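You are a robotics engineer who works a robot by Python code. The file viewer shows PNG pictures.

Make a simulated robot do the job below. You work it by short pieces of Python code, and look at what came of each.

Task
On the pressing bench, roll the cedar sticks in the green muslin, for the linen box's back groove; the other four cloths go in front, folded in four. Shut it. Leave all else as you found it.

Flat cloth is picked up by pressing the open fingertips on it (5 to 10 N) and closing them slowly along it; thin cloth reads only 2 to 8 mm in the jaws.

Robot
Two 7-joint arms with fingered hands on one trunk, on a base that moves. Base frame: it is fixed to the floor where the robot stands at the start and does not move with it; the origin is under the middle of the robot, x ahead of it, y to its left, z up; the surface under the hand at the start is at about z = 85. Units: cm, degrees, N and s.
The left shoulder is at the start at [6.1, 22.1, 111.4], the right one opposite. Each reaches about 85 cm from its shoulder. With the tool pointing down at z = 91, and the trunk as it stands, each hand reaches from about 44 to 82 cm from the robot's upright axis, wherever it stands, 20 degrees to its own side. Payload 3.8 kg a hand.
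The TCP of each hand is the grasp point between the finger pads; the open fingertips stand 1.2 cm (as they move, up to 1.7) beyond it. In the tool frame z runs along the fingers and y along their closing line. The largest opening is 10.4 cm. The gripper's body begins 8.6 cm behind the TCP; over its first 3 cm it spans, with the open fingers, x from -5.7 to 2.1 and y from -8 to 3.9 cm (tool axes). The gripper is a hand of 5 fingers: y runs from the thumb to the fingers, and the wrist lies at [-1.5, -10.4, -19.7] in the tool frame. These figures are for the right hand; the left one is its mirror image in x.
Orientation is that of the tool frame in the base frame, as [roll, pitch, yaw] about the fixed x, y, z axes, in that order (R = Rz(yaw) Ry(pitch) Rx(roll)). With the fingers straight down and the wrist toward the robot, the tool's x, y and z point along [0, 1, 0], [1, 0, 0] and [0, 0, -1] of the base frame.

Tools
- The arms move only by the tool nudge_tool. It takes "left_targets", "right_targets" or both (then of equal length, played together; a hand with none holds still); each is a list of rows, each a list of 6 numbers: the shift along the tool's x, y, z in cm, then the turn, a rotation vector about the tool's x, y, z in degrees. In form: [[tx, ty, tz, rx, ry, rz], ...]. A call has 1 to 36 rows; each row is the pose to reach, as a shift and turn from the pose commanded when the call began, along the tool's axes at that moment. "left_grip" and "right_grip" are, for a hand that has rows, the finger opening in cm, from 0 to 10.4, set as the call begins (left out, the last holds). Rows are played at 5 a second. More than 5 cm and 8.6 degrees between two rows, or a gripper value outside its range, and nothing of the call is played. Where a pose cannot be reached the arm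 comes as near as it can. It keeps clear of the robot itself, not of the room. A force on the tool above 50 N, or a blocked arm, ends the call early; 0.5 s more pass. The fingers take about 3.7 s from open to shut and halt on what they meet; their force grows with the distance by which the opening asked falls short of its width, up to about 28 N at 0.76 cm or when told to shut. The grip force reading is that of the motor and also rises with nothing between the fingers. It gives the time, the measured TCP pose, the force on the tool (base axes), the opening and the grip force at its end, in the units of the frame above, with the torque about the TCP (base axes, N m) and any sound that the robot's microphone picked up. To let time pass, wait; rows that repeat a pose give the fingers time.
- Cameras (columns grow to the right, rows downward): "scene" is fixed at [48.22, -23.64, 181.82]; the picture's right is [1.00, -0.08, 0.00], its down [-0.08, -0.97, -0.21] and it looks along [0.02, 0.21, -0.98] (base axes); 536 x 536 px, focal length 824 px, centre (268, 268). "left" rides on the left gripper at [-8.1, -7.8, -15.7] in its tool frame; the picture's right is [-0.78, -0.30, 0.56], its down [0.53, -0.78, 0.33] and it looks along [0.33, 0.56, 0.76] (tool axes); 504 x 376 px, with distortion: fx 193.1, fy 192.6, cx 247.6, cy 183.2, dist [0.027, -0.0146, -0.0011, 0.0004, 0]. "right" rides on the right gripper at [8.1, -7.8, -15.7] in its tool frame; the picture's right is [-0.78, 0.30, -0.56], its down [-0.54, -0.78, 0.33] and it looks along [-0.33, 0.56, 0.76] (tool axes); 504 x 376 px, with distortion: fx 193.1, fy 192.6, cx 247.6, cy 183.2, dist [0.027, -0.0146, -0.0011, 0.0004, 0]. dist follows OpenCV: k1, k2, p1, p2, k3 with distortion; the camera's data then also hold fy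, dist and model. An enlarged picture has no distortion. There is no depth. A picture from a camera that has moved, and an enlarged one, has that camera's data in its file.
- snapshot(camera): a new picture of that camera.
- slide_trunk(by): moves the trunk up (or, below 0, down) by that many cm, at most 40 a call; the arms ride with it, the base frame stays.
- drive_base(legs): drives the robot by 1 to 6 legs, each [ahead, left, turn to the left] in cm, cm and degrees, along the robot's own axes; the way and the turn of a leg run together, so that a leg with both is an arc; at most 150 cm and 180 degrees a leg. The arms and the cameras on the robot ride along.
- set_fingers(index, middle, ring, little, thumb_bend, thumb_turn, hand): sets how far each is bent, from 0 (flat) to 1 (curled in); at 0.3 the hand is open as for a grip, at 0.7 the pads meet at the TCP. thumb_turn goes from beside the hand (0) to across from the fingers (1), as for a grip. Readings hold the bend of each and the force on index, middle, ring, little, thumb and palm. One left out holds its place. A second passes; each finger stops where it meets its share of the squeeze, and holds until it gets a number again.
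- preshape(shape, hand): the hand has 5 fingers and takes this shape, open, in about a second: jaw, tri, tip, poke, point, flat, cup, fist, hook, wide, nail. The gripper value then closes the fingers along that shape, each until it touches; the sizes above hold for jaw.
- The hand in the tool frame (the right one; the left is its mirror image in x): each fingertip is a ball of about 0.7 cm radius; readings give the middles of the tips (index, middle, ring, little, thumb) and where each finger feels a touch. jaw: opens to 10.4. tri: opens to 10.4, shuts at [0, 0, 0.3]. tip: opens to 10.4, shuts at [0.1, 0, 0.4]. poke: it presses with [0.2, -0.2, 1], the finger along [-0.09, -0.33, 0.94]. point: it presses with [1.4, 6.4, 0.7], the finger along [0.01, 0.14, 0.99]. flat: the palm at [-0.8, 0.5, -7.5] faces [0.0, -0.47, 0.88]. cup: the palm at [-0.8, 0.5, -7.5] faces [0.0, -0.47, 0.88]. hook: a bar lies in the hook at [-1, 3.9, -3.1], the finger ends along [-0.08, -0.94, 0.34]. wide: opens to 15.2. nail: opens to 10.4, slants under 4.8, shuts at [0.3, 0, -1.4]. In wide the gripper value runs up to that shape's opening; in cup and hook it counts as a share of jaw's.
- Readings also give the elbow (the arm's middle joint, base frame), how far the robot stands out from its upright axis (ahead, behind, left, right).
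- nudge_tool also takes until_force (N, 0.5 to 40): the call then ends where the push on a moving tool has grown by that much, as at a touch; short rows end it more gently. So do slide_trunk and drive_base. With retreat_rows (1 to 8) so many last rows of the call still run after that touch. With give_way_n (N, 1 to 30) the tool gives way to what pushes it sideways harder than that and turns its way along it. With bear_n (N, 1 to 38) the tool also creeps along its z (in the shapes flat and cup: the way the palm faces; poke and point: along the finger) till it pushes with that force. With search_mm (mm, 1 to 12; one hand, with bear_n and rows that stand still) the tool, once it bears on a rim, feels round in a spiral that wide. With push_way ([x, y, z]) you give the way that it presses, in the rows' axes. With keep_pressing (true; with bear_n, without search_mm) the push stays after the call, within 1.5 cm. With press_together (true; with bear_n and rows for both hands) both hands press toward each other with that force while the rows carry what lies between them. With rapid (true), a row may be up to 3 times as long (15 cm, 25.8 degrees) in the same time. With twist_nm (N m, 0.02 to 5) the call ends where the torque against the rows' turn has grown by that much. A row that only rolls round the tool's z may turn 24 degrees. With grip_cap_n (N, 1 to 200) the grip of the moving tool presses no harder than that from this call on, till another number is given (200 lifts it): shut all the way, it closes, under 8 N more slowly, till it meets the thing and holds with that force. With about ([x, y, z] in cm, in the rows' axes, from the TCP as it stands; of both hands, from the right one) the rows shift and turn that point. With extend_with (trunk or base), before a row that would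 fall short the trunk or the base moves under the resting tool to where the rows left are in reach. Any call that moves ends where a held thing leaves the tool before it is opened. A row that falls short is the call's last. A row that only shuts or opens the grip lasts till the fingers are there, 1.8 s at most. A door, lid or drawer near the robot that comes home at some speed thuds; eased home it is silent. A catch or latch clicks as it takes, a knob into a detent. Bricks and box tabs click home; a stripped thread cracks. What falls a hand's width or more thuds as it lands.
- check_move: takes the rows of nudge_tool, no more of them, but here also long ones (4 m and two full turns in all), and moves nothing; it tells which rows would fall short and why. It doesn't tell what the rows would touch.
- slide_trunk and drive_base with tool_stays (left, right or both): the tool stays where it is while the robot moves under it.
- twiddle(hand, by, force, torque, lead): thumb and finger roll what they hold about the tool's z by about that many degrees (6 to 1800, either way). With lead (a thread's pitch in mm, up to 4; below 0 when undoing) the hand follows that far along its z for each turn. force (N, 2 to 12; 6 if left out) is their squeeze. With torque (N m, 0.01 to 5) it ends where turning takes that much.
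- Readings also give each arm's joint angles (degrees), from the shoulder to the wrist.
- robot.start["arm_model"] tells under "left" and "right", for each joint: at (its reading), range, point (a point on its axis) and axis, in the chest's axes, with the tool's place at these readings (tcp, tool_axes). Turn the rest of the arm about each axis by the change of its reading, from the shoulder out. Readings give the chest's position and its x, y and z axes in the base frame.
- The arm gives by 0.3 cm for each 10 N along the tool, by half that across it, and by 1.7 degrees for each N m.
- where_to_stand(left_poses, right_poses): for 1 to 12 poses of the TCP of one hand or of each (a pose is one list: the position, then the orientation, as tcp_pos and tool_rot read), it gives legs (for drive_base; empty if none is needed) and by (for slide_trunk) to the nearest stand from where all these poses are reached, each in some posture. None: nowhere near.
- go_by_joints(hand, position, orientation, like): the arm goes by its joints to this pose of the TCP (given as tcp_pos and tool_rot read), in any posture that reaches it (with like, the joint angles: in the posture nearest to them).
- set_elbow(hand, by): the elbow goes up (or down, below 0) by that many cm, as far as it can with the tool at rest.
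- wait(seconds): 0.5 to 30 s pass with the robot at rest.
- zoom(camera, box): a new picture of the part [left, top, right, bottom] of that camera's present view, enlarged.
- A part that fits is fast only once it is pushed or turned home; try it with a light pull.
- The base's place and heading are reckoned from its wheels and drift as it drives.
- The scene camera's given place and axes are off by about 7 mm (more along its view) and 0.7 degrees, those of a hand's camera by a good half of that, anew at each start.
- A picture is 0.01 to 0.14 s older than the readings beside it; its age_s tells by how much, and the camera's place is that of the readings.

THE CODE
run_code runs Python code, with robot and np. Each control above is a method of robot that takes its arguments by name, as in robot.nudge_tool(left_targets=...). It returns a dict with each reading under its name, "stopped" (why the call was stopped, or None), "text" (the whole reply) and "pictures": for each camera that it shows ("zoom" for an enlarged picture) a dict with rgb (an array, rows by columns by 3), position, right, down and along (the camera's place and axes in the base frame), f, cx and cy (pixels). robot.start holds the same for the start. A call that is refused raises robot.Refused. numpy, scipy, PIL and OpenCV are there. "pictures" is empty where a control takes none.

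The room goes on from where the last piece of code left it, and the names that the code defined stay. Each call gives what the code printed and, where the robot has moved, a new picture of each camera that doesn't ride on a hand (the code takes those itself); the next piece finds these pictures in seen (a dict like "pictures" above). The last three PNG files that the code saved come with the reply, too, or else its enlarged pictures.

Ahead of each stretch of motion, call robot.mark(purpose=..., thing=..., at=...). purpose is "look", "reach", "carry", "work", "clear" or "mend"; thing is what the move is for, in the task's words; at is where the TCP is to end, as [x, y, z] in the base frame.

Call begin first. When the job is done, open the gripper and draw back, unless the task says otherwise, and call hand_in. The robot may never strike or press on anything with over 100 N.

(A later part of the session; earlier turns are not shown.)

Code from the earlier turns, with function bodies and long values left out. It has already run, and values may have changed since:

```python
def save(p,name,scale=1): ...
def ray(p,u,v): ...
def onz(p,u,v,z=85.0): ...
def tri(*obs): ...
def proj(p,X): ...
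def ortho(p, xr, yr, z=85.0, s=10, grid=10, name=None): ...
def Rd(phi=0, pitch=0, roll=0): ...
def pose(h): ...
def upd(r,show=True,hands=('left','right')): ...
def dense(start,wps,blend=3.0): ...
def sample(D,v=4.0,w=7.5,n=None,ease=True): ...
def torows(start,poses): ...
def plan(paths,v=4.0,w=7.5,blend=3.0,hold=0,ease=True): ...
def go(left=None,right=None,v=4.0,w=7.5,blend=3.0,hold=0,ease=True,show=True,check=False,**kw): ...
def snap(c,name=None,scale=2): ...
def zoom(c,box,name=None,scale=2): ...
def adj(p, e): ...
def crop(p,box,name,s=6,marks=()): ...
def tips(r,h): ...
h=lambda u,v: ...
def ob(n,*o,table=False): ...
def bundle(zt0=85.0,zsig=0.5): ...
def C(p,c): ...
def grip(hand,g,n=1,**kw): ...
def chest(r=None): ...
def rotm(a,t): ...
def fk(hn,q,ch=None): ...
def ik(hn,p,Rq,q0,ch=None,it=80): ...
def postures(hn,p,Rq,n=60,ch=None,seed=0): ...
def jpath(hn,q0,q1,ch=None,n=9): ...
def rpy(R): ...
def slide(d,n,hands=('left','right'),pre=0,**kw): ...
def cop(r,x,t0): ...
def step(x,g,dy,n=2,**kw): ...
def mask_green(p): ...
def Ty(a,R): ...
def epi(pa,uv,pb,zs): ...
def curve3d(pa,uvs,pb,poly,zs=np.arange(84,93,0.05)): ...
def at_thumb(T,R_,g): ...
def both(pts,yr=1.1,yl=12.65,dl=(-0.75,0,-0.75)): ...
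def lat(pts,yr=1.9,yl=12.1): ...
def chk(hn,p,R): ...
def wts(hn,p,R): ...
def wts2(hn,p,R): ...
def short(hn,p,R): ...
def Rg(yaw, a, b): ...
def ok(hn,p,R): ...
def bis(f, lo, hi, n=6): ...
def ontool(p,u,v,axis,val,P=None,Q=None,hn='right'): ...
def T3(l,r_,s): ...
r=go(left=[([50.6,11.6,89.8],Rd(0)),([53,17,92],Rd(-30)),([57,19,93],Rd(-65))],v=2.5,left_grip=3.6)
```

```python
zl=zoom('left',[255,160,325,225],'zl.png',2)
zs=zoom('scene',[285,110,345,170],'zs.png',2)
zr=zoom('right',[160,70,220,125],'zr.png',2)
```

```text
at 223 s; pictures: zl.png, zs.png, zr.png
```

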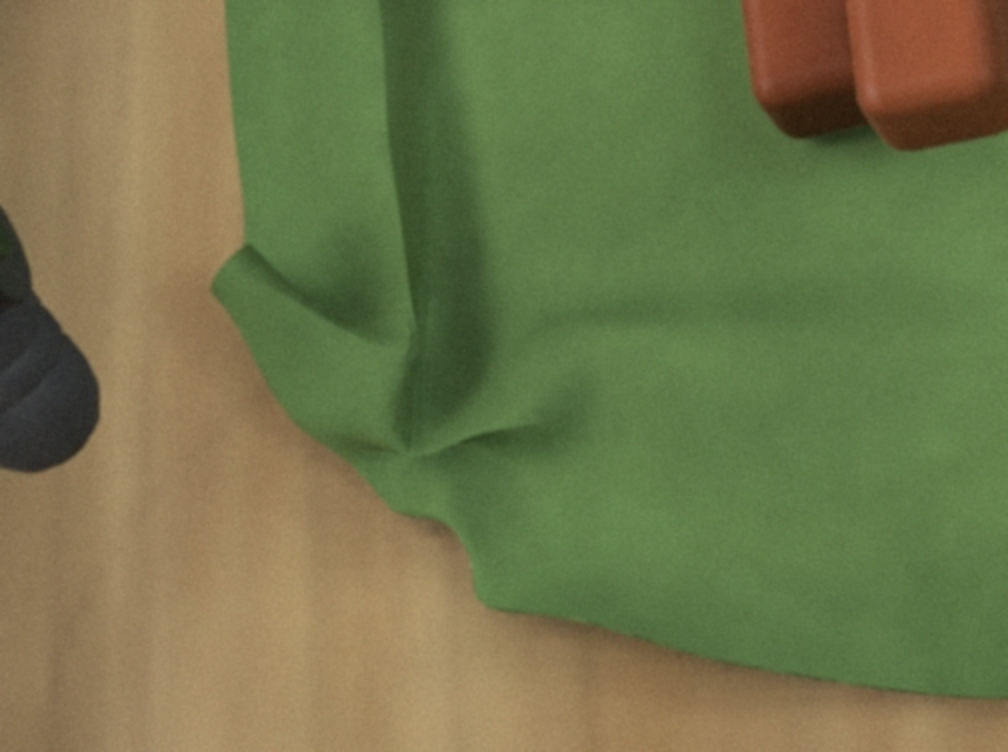

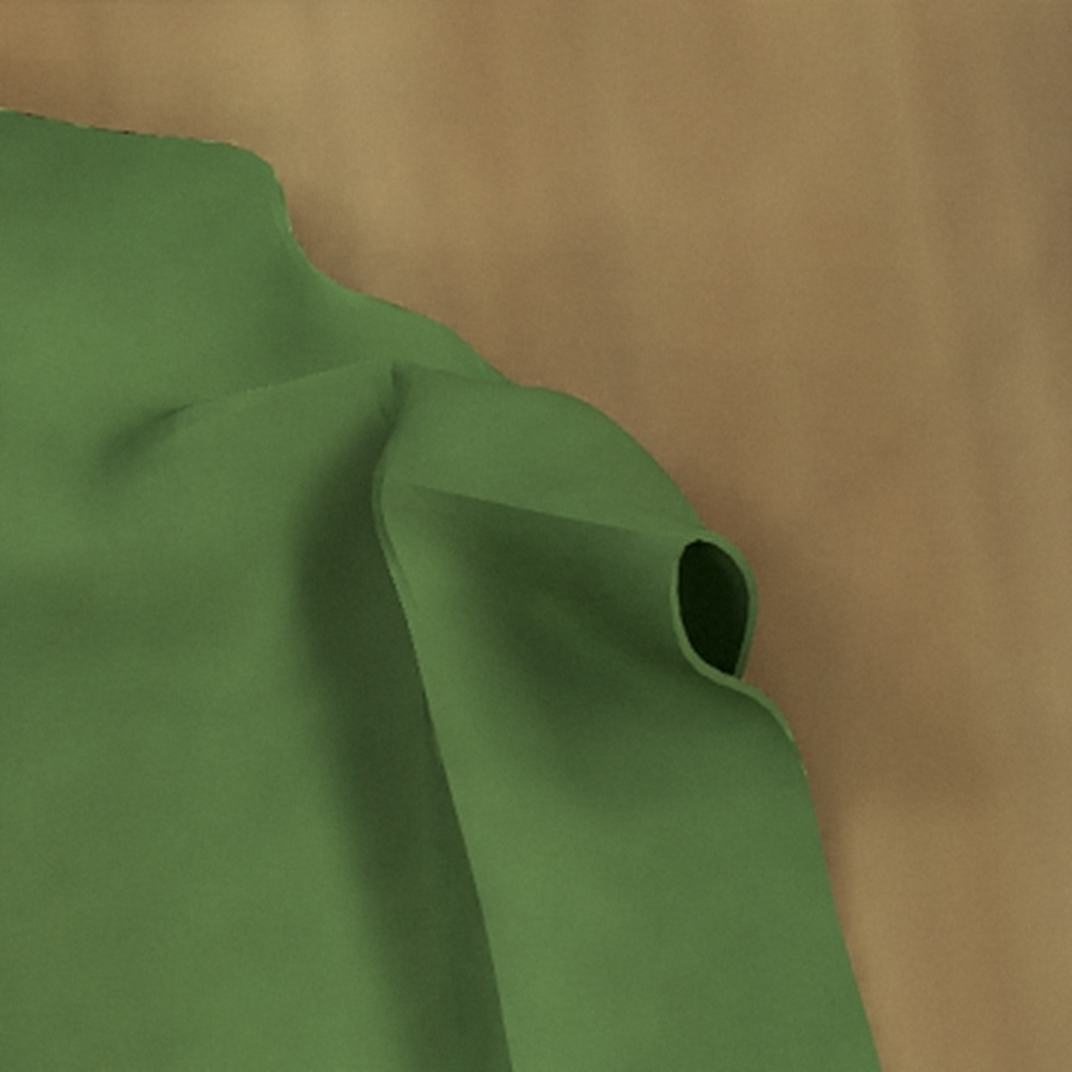

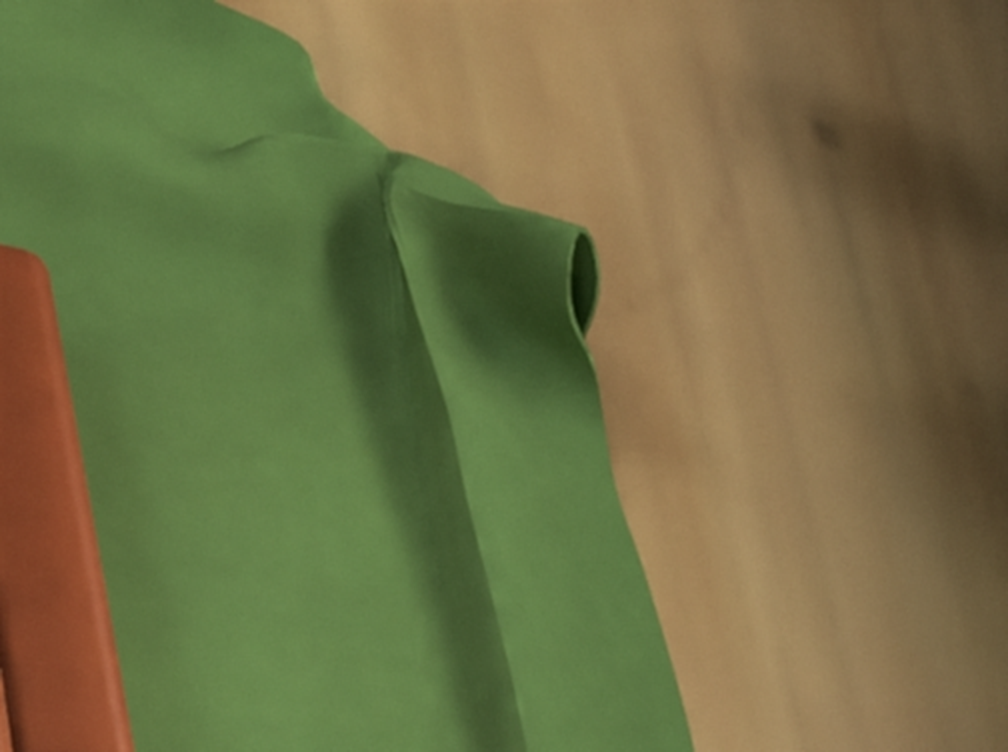

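```python
robot.mark(purpose='reach',thing='green muslin',at=[59.5,1.2,86.6])
upd(robot.preshape(shape='jaw',hand='right'),False)
wr=[([59.3,-3,92],Rd(75)),([59.55,0.9,88.5],Rd(80)),([59.55,0.9,87.3],Rd(80))]
wl=[([58.3,14.5,91],Rd(-76)),([58.7,12.5,88.5],Rd(-78)),([58.7,12.5,87.1],Rd(-78))]
c=go(left=wl,right=wr,check=True)
if 'every row is in reach' in c['text']:
    r=go(left=wl,right=wr,v=1.2,left_grip=3.6,right_grip=3.6,grip_cap_n=20)
    zl=zoom('left',[190,130,370,290],'zl.png',2); zr=zoom('right',[130,130,310,290],'zr.png',2)
    print(tips(r,'left'),tips(r,'right'))
```

```text
6 rows: every row is in reach
left fingertips at the last pose, as now bent (base frame): [[58.6, 10.0, 86.7], [60.3, 10.4, 86.7], [61.9, 10.6, 87.1], [63.4, 10.8, 88.3], [58.2, 15.1, 86.8]]
right fingertips at the last pose, as now bent (base frame): [[59.9, 6.7, 87.0], [61.6, 6.4, 86.9], [63.3, 6.2, 87.3], [64.7, 5.7, 89.2], [58.5, -5.1, 87.2]]
t 227.9 stopped: None
  left [58.74 12.6  87.03] [179.9   0.   12.1] F [0.6 0.  0.5] gap 3.44 gf 0.0 ff [0.0, 0.0, 0.0, 0.1, 0.1, 0.0]
  right [59.53  0.85 87.26] [-179.8    0.1  170.2] F [0.2 0.2 0.4] gap 3.53 gf 0.0 ff [0.0, 0.0, 0.0, 0.0, 0.1, 0.1]
  >> left joints allow a turn about the tool's z of: [30.0, -160.0]
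  >> right joints allow a turn about the tool's z of: [180.0, -30.0]
[[58.7  10.08 86.61]
 [60.36 10.32 86.59]
 [61.92 10.68 87.04]
 [63.34 10.87 88.19]
 [58.21 15.13 86.67]] [[59.37  3.42 86.88]
 [61.04  3.07 86.8 ]
 [62.69  2.86 87.31]
 [64.14  2.8  88.41]
 [59.03 -1.65 87.01]]
at 228 s; pictures: scene, zl.png, zr.png
```

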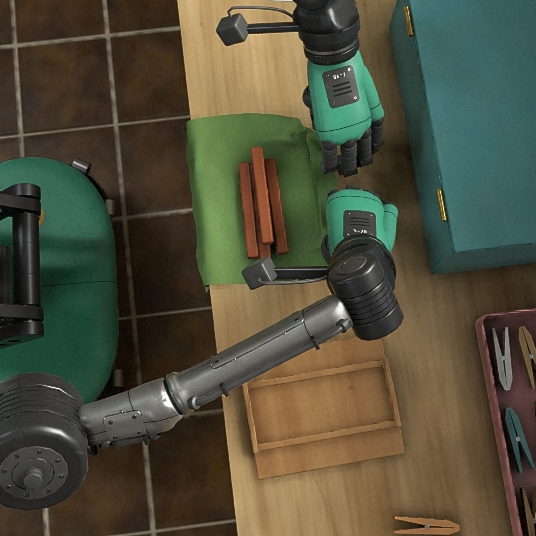

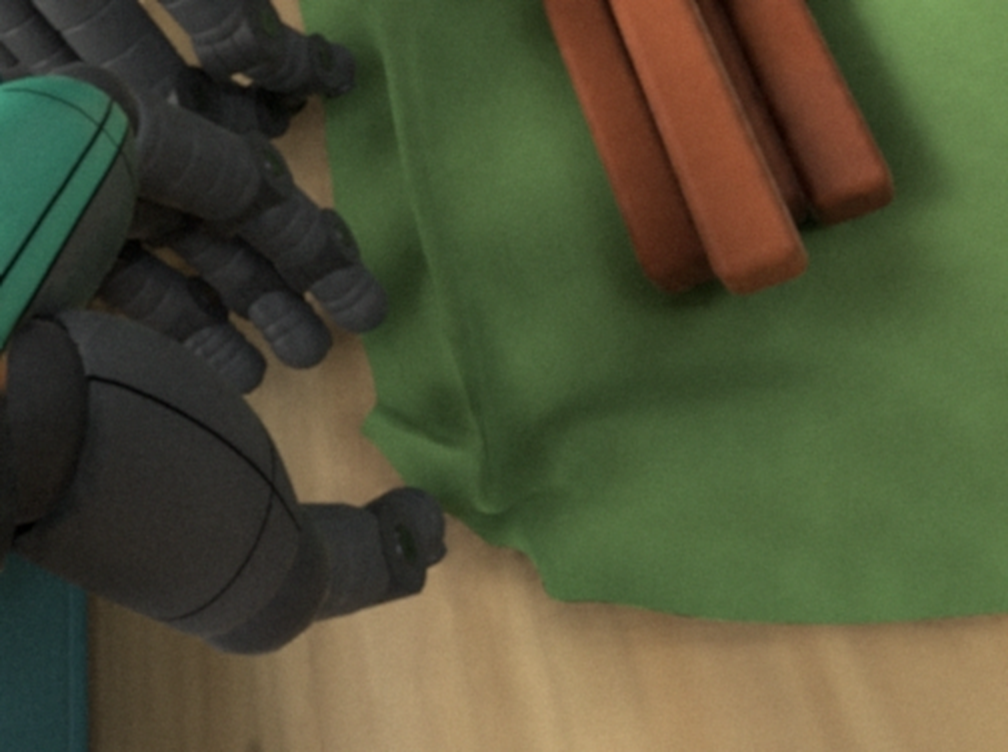

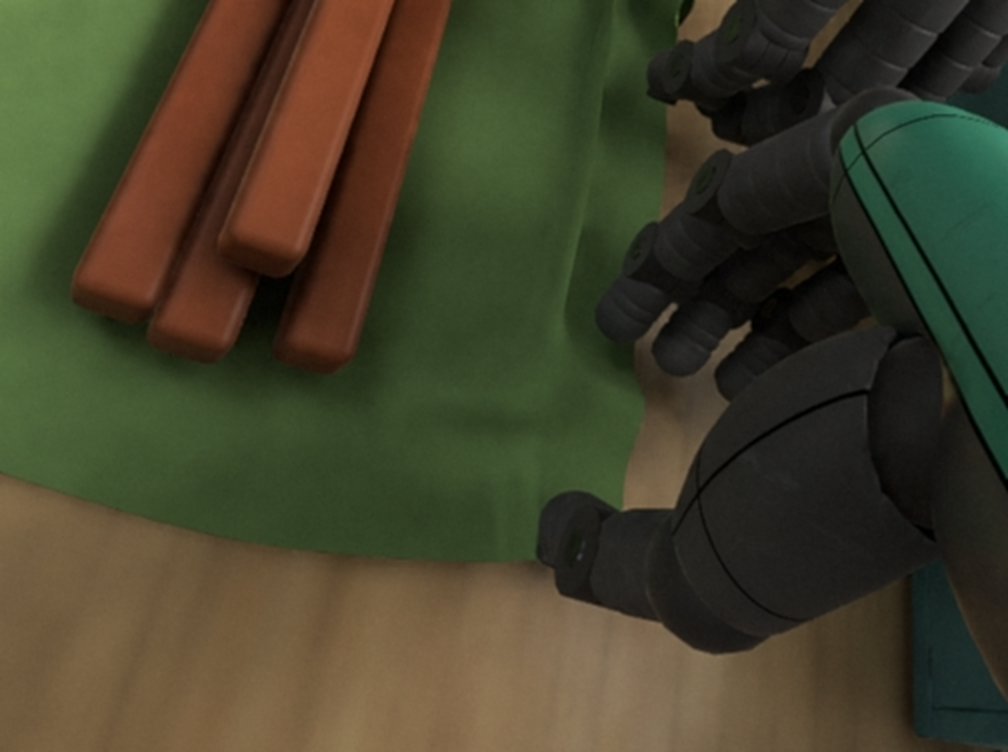

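```python
r=go(left=[([59.0,12.7,86.45],Rd(-78))],right=[([59.8,0.8,86.9],Rd(80))],v=0.5)
r=slide([0,0,0],4,bear_n=6.5)
a={'left_targets':[[0,1.0*min(i+1,7)/7,0,0,0,0] for i in range(10)],'right_targets':[[0,1.3*min(i+1,7)/7,0,0,0,0] for i in range(10)]}
r=upd(robot.nudge_tool(**a,left_grip=0,right_grip=0,grip_cap_n=7,bear_n=6.5))
zl=zoom('left',[190,130,370,290],'zl.png',2); zr=zoom('right',[130,130,310,290],'zr.png',2)
print(r['left_fingertips'],r['right_fingertips'])
```

```text
t 228.9 stopped: None
  left [59.02 12.71 86.57] [179.9   0.   12.1] F [-0.3 -0.8  0.2] gap 3.44 gf 0.1 ff [0.0, 0.0, 0.1, 0.0, 0.0, 0.0]
  right [59.84  0.79 86.94] [-179.8    0.1  170.2] F [0.1 0.2 0.2] gap 3.53 gf 0.0 ff [0.0, 0.0, 0.0, 0.0, 0.1, 0.1]
  >> left joints allow a turn about the tool's z of: [20.0, -160.0]
  >> right joints allow a turn about the tool's z of: [180.0, -30.0]
t 229.8 stopped: None
  left [58.99 12.68 86.01] [179.9  -0.1  12.1] F [ 0.4 -0.3  5.3] gap 3.5 gf 0.0 ff [0.1, 0.1, 0.1, 0.0, 4.0, 0.0]
  right [59.79  0.81 86.51] [-179.9    0.3  170.2] F [ 0.9 -0.2  5.7] gap 3.56 gf 0.1 ff [0.0, 0.1, 0.0, 0.0, 0.0, 0.0]
  >> left joints allow a turn about the tool's z of: [20.0, -150.0]
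  >> right joints allow a turn about the tool's z of: [180.0, -20.0]
   torque left [0.19, 0.08, -0.06] [None, None, None, None, [-0.33, -3.0, 1.24]]
   torque right [-0.09, 0.01, 0.01] None
t 232.3 stopped: None
  left [59.19 11.68 85.99] [179.9  -0.1  12.1] F [0.4 0.9 4.1] gap 0.0 gf 7.4 ff [0.1, 0.0, 0.0, 0.0, 4.1, 0.0]
  right [60.05  2.17 86.59] [179.8   0.2 170.2] F [-0.2  0.5  7.2] gap 0.0 gf 6.6 ff [0.0, 0.0, 0.0, 0.0, 0.0, 0.0]
  >> left joints allow a turn about the tool's z of: [20.0, -150.0]
  >> right joints allow a turn about the tool's z of: [180.0, -20.0]
[[-0.56, 1.1, 0.36], [1.1, 0.13, 0.45], [2.69, 0.12, -0.06], [4.29, 0.39, -1.16], [-0.03, -0.3, 0.31]] [[0.71, 0.76, 0.59], [-1.05, 0.02, 0.29], [-2.85, -0.08, -0.04], [-4.13, 0.15, -1.17], [0.0, -0.57, 0.34]]
at 232 s; pictures: scene, zl.png, zr.png
```

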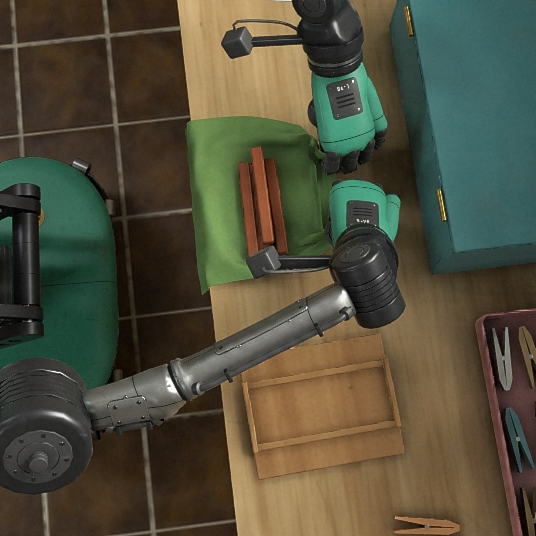

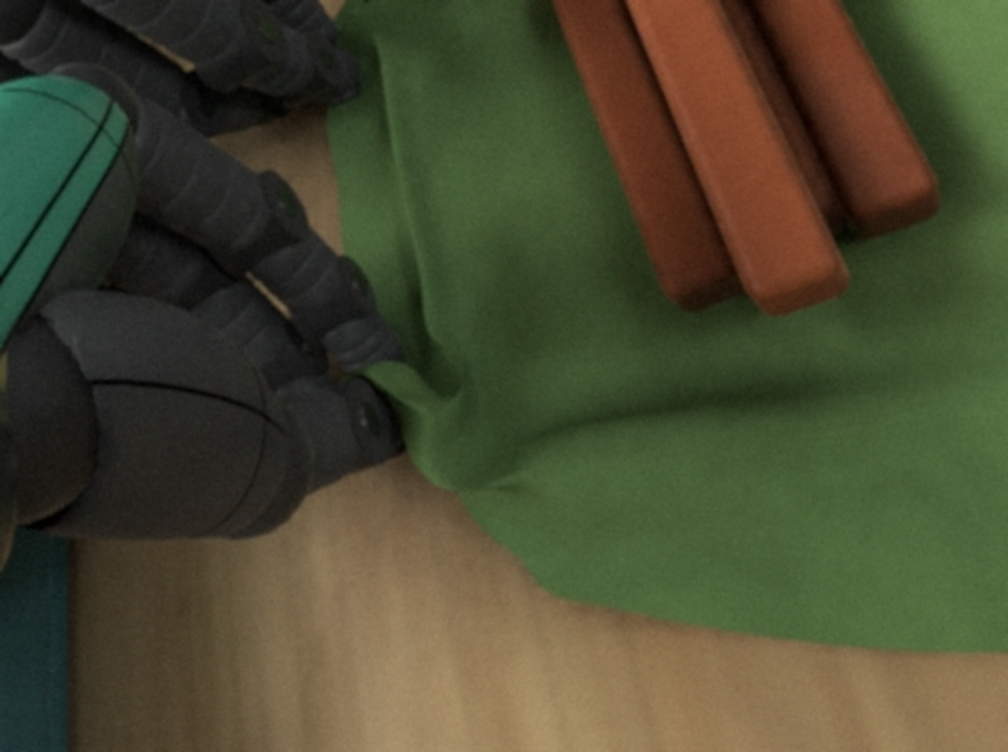

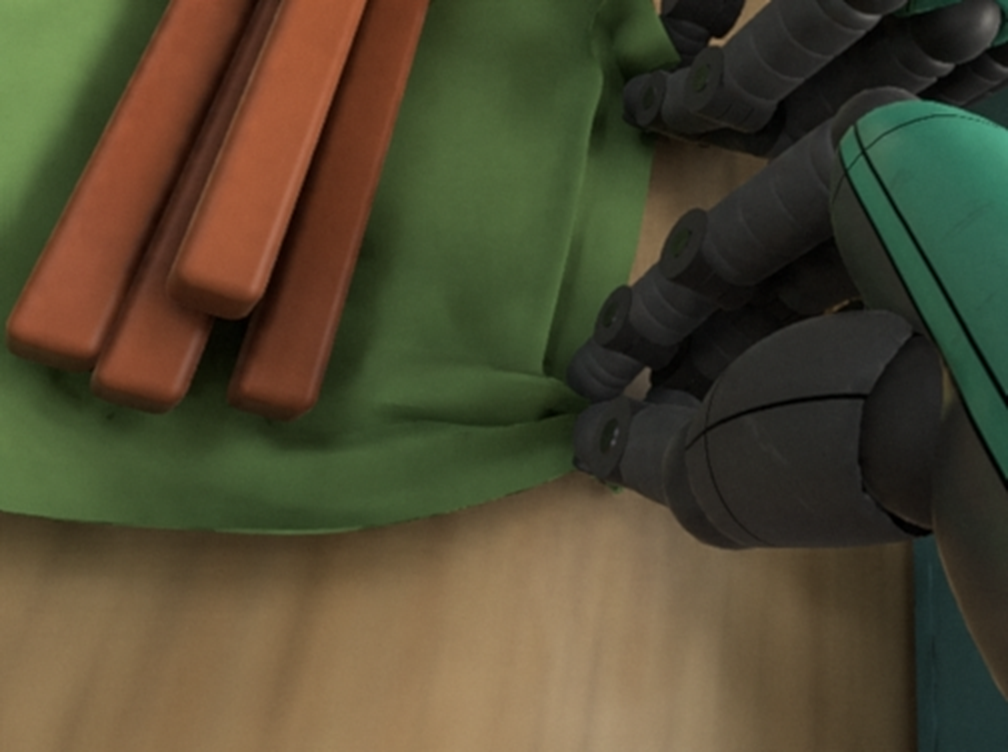

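```python
robot.mark(purpose='work',thing='green muslin',at=[48.9,2.0,89.0])
r=grip('both',0,2,grip_cap_n=20)
wl,wr=lat([(59.7,87.6,2),(58.7,89.5,10)],yr=2.0,yl=11.8)
r=go(left=wl,right=wr,v=0.8,blend=0.6)
zl=zoom('left',[190,130,370,290],'zl.png',2); zr=zoom('right',[130,130,310,290],'zr.png',2)
```

```text
t 233.3 stopped: None
  left [59.15 11.65 85.97] [179.8  -0.1  12.1] F [0.  0.8 3.9] gap 0.0 gf 20.0 ff [0.0, 0.0, 0.0, 0.1, 0.0, 0.0]
  right [60.06  2.13 86.58] [179.9   0.2 170.2] F [ 0.8 -0.3  6.7] gap 0.0 gf 20.7 ff [0.0, 0.0, 0.1, 0.1, 0.0, 0.0]
  >> left joints allow a turn about the tool's z of: [20.0, -150.0]
  >> right joints allow a turn about the tool's z of: [180.0, -20.0]
t 235.0 stopped: None
  left [58.2  11.93 88.63] [168.2  -9.8  12.2] F [ 0.5 -0.1  0.2] gap 0.0 gf 11.4 ff [0.1, 0.0, 0.0, 0.0, 0.1, 0.0]
  right [58.8   1.91 89.03] [168.4   9.6 169.7] F [-0.1  0.2  0.1] gap 0.0 gf 20.0 ff [0.0, 0.1, 0.0, 0.0, 0.0, 0.0]
  >> left joints allow a turn about the tool's z of: [60.0, -200.0]
  >> right joints allow a turn about the tool's z of: [200.0, -80.0]
at 235 s; pictures: scene, zl.png, zr.png
```

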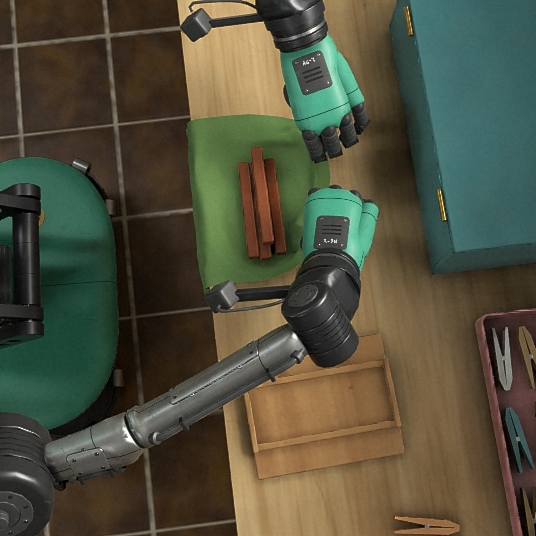

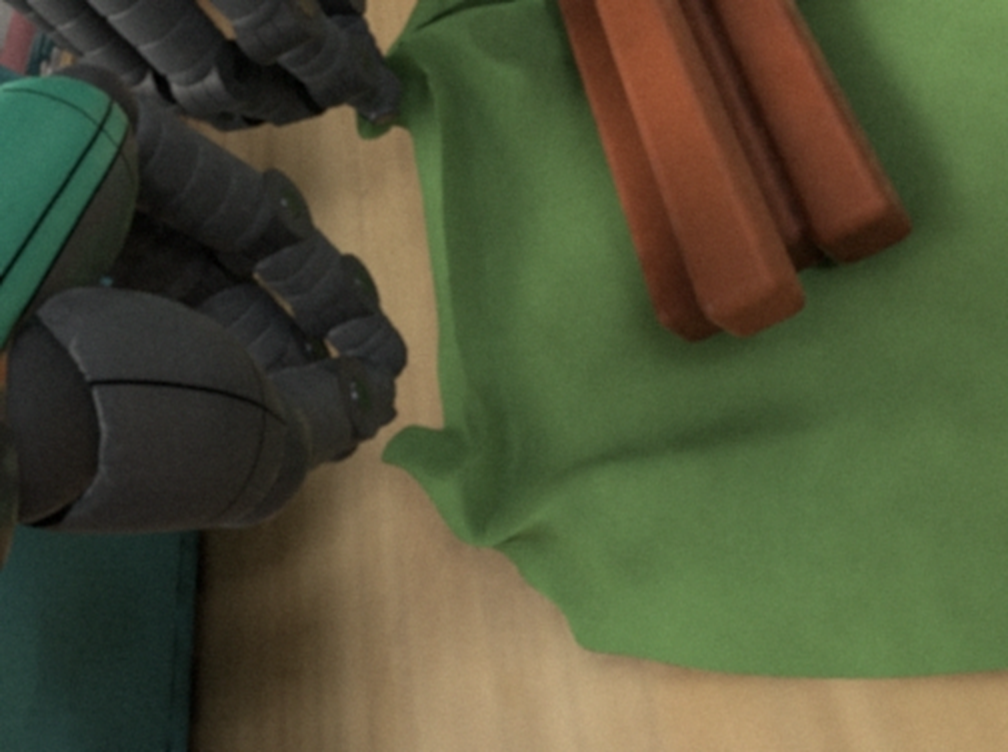

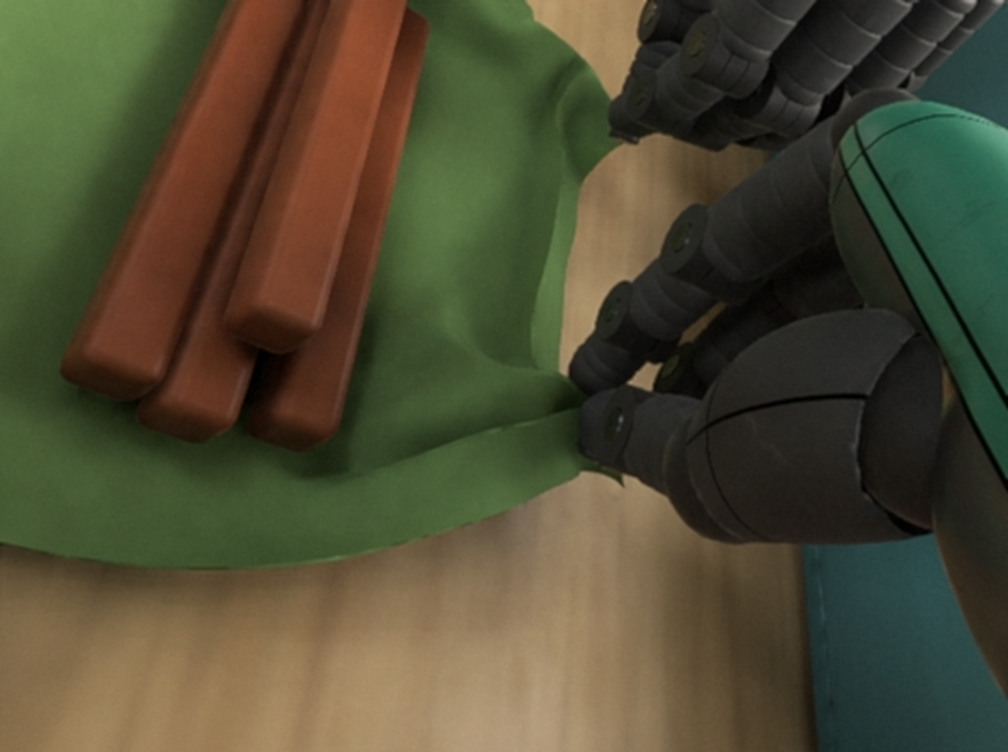

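```python
zl=zoom('left',[250,205,330,285],'zl.png',2); zr=zoom('right',[215,115,295,195],'zr.png',2); zm=zoom('scene',[230,105,360,235],'zm.png',2)
print(r['left_fingertips'])
```

```text
[[-0.81, 1.06, 0.46], [1.03, 0.08, 0.36], [2.69, 0.12, -0.06], [4.29, 0.39, -1.16], [-0.16, 0.43, 0.05]]
at 235 s; pictures: zl.png, zr.png, zm.png
```

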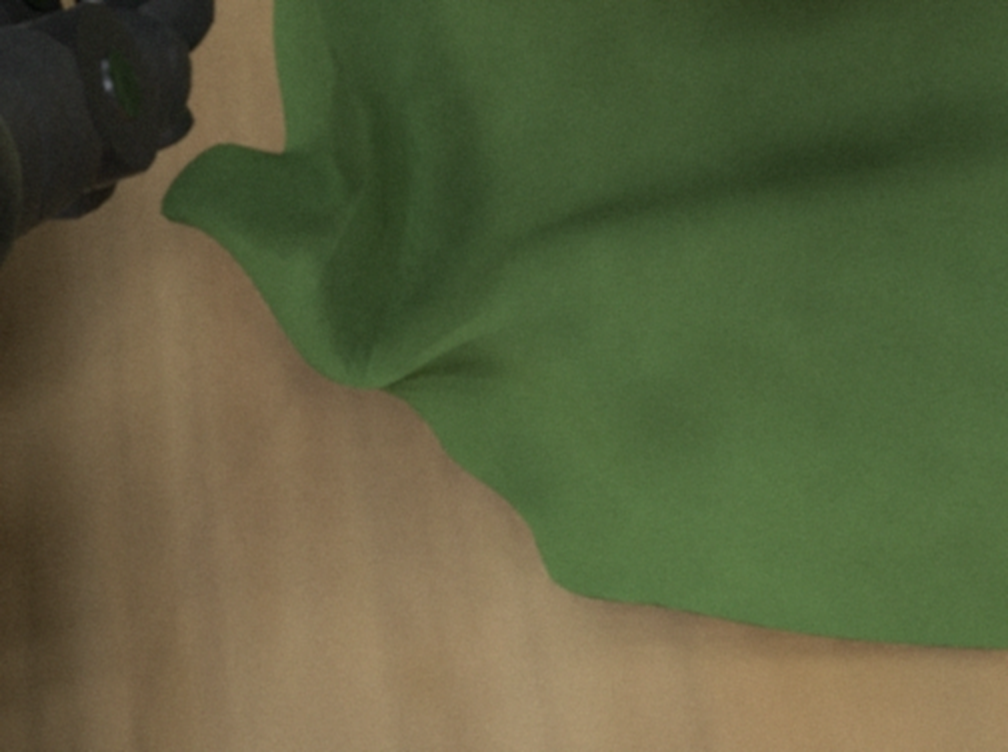

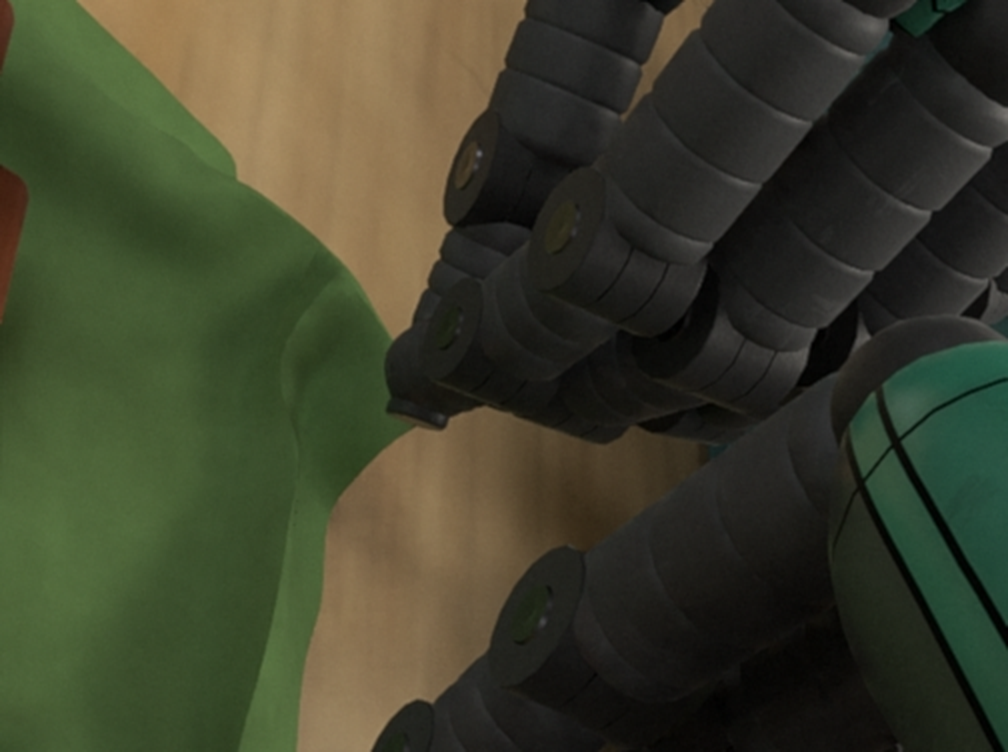

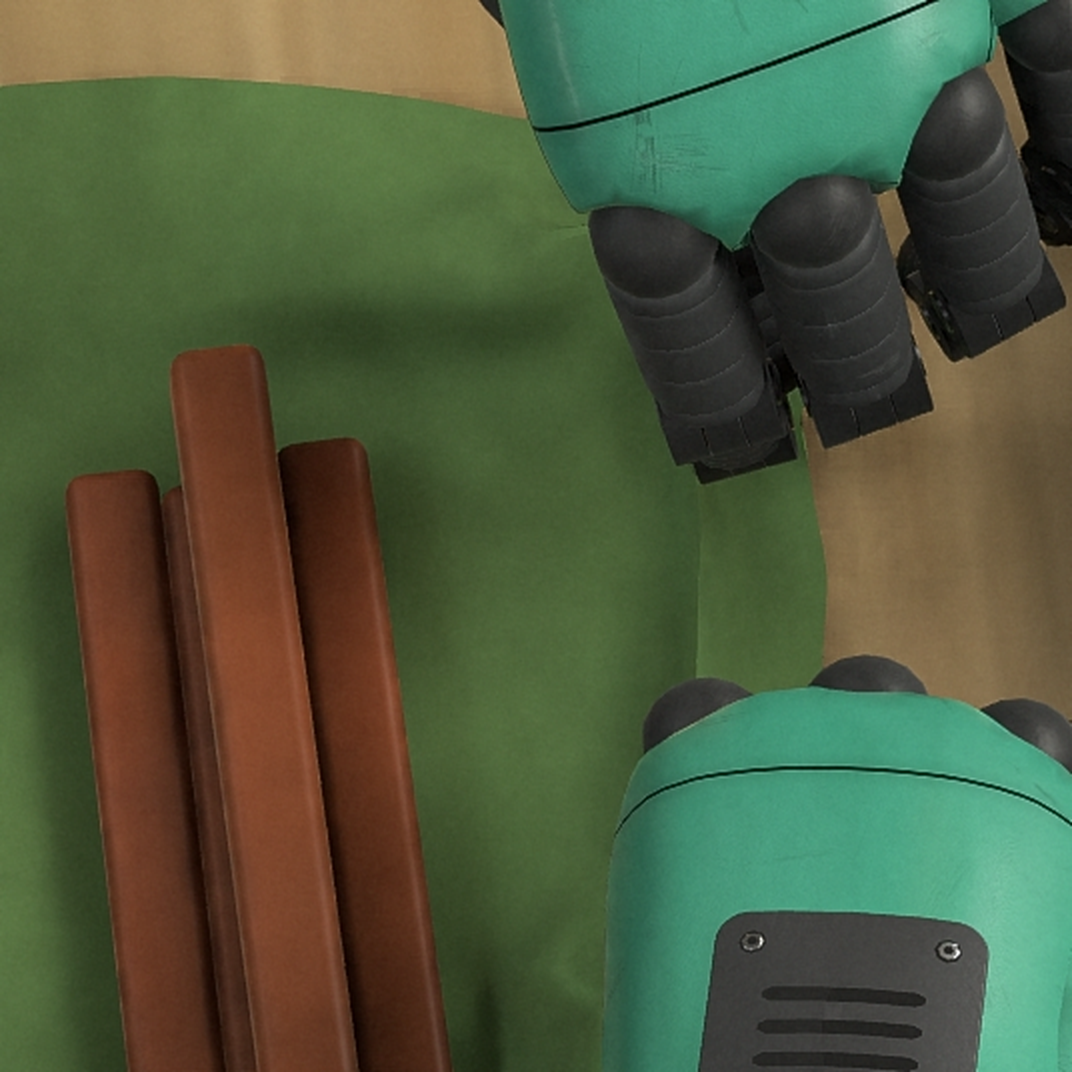

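```python
robot.mark(purpose='mend',thing='green muslin',at=[54.6,2.3,91.9])
_,wr=lat([(57.3,90.8,18),(54.5,91.9,28)],yr=2.3)
wl=[([58,15,90.5],Rd(-70,12)),([57,17,92],Rd(-62,15))]
r=go(left=wl,right=wr,v=0.9,blend=0.6,left_grip=3.2)
zl=zoom('left',[220,110,400,270],'zl.png',2); zr=zoom('right',[130,100,310,260],'zr.png',2); zm=zoom('scene',[200,105,360,265],'zm.png',2)
```

```text
t 237.3 stopped: None
  left [57.   16.94 92.03] [165.2  -0.1  27.8] F [-0.1 -0.1  0.4] gap 3.14 gf 0.1 ff [0.0, 0.0, 0.0, 0.1, 0.1, 0.0]
  right [54.59  2.29 91.9 ] [162.7  27.5 168.6] F [0.  0.2 0.1] gap 0.0 gf 19.7 ff [0.0, 0.0, 0.0, 0.0, 0.0, 0.0]
  >> left joints allow a turn about the tool's z of: [90.0, -210.0]
  >> right joints allow a turn about the tool's z of: [90.0, -190.0]
at 237 s; pictures: scene, zl.png, zr.png, zm.png
```

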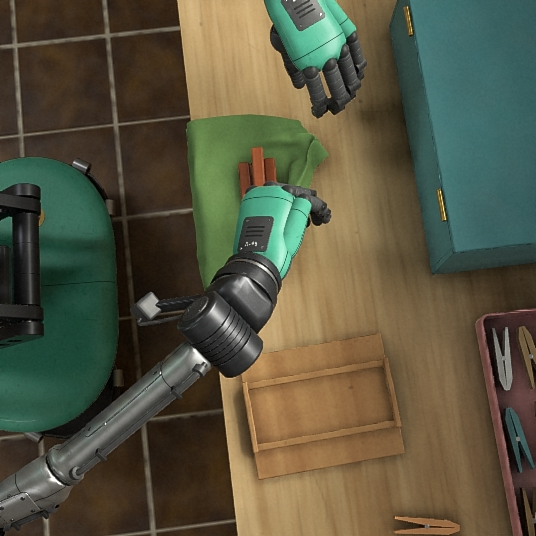

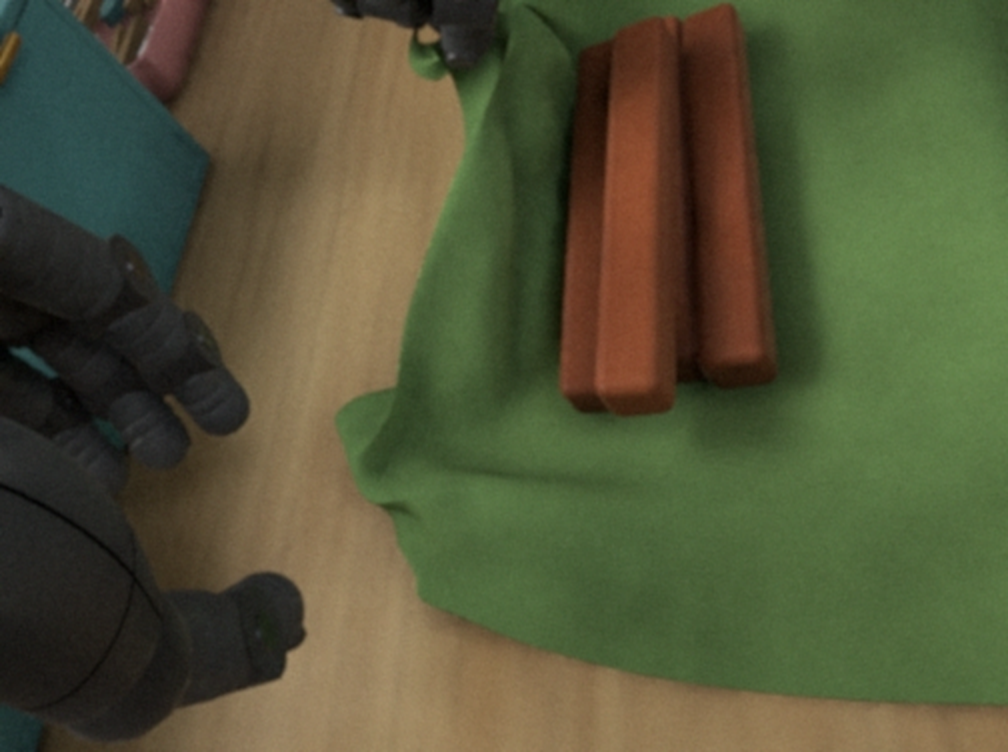

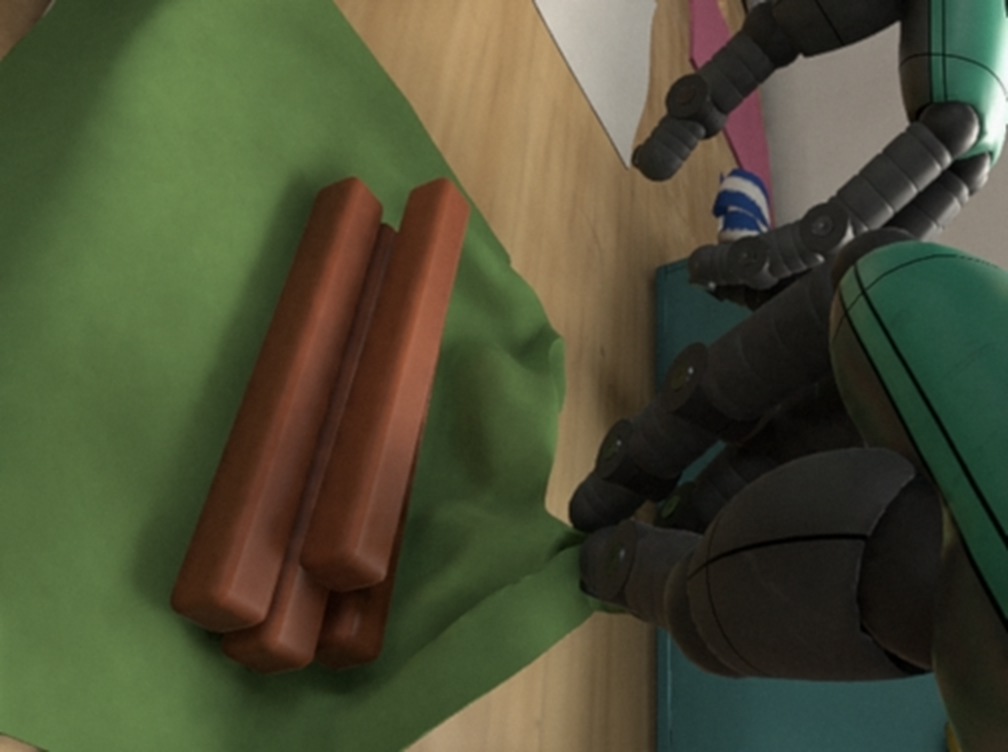

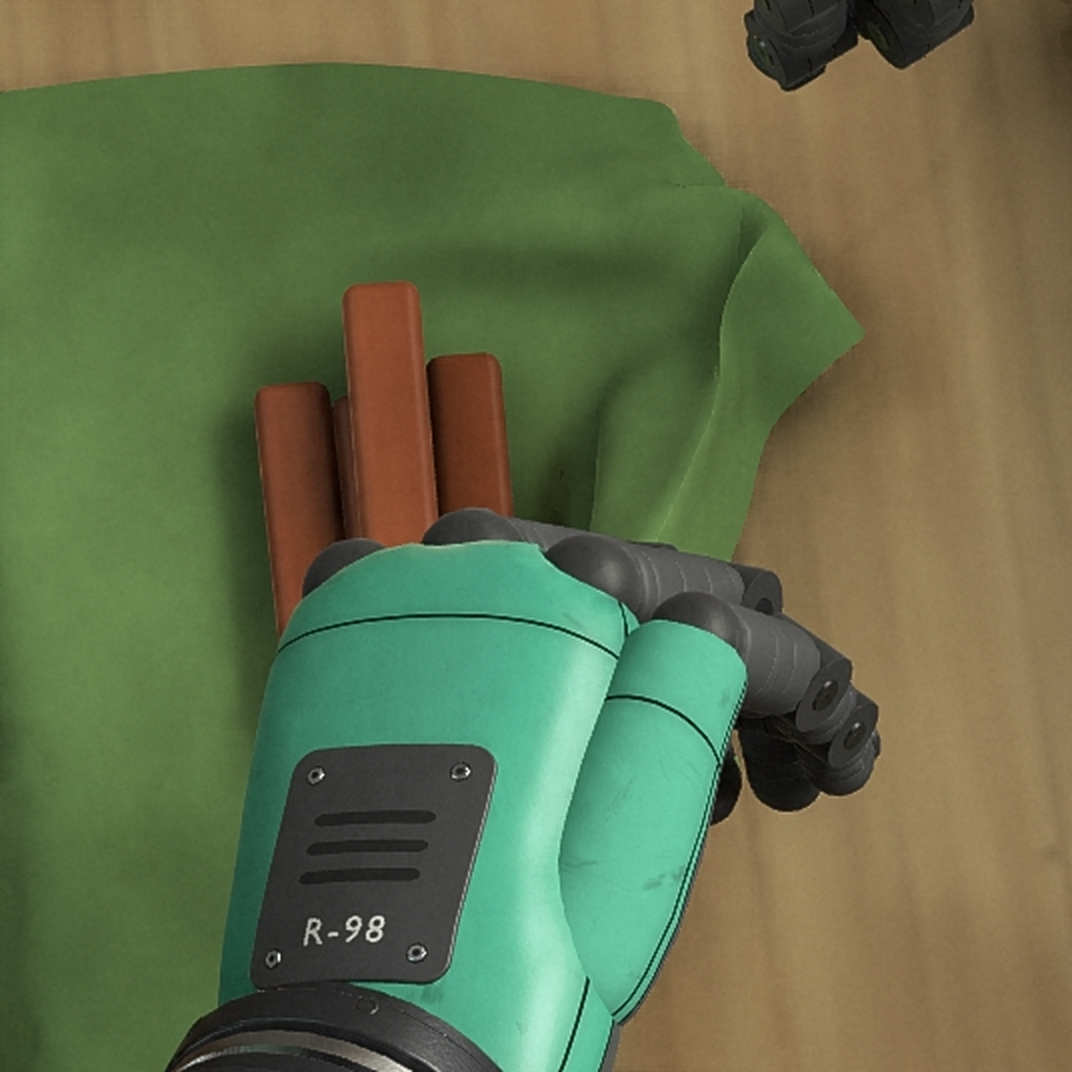

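```python
robot.mark(purpose='work',thing='green muslin',at=[49.2,2.8,89.3])
_,wr=lat([(52.3,91.5,36),(50.3,90.4,43),(49.2,89.4,46)],yr=2.8)
r=go(right=wr,v=0.6,blend=0.6)
zl=zoom('left',[240,110,420,270],'zl.png',2); zr=zoom('right',[130,100,310,260],'zr.png',2); zm=zoom('scene',[200,105,360,265],'zm.png',2)
```

```text
t 239.9 stopped: None
  right [49.27  2.84 89.43] [157.7  45.2 165.9] F [0.2 0.2 1. ] gap 0.0 gf 19.8 ff [0.0, 0.1, 0.1, 0.0, 0.0, 0.0]
  >> right joints allow a turn about the tool's z of: [60.0, -230.0]
at 240 s; pictures: scene, zl.png, zr.png, zm.png
```

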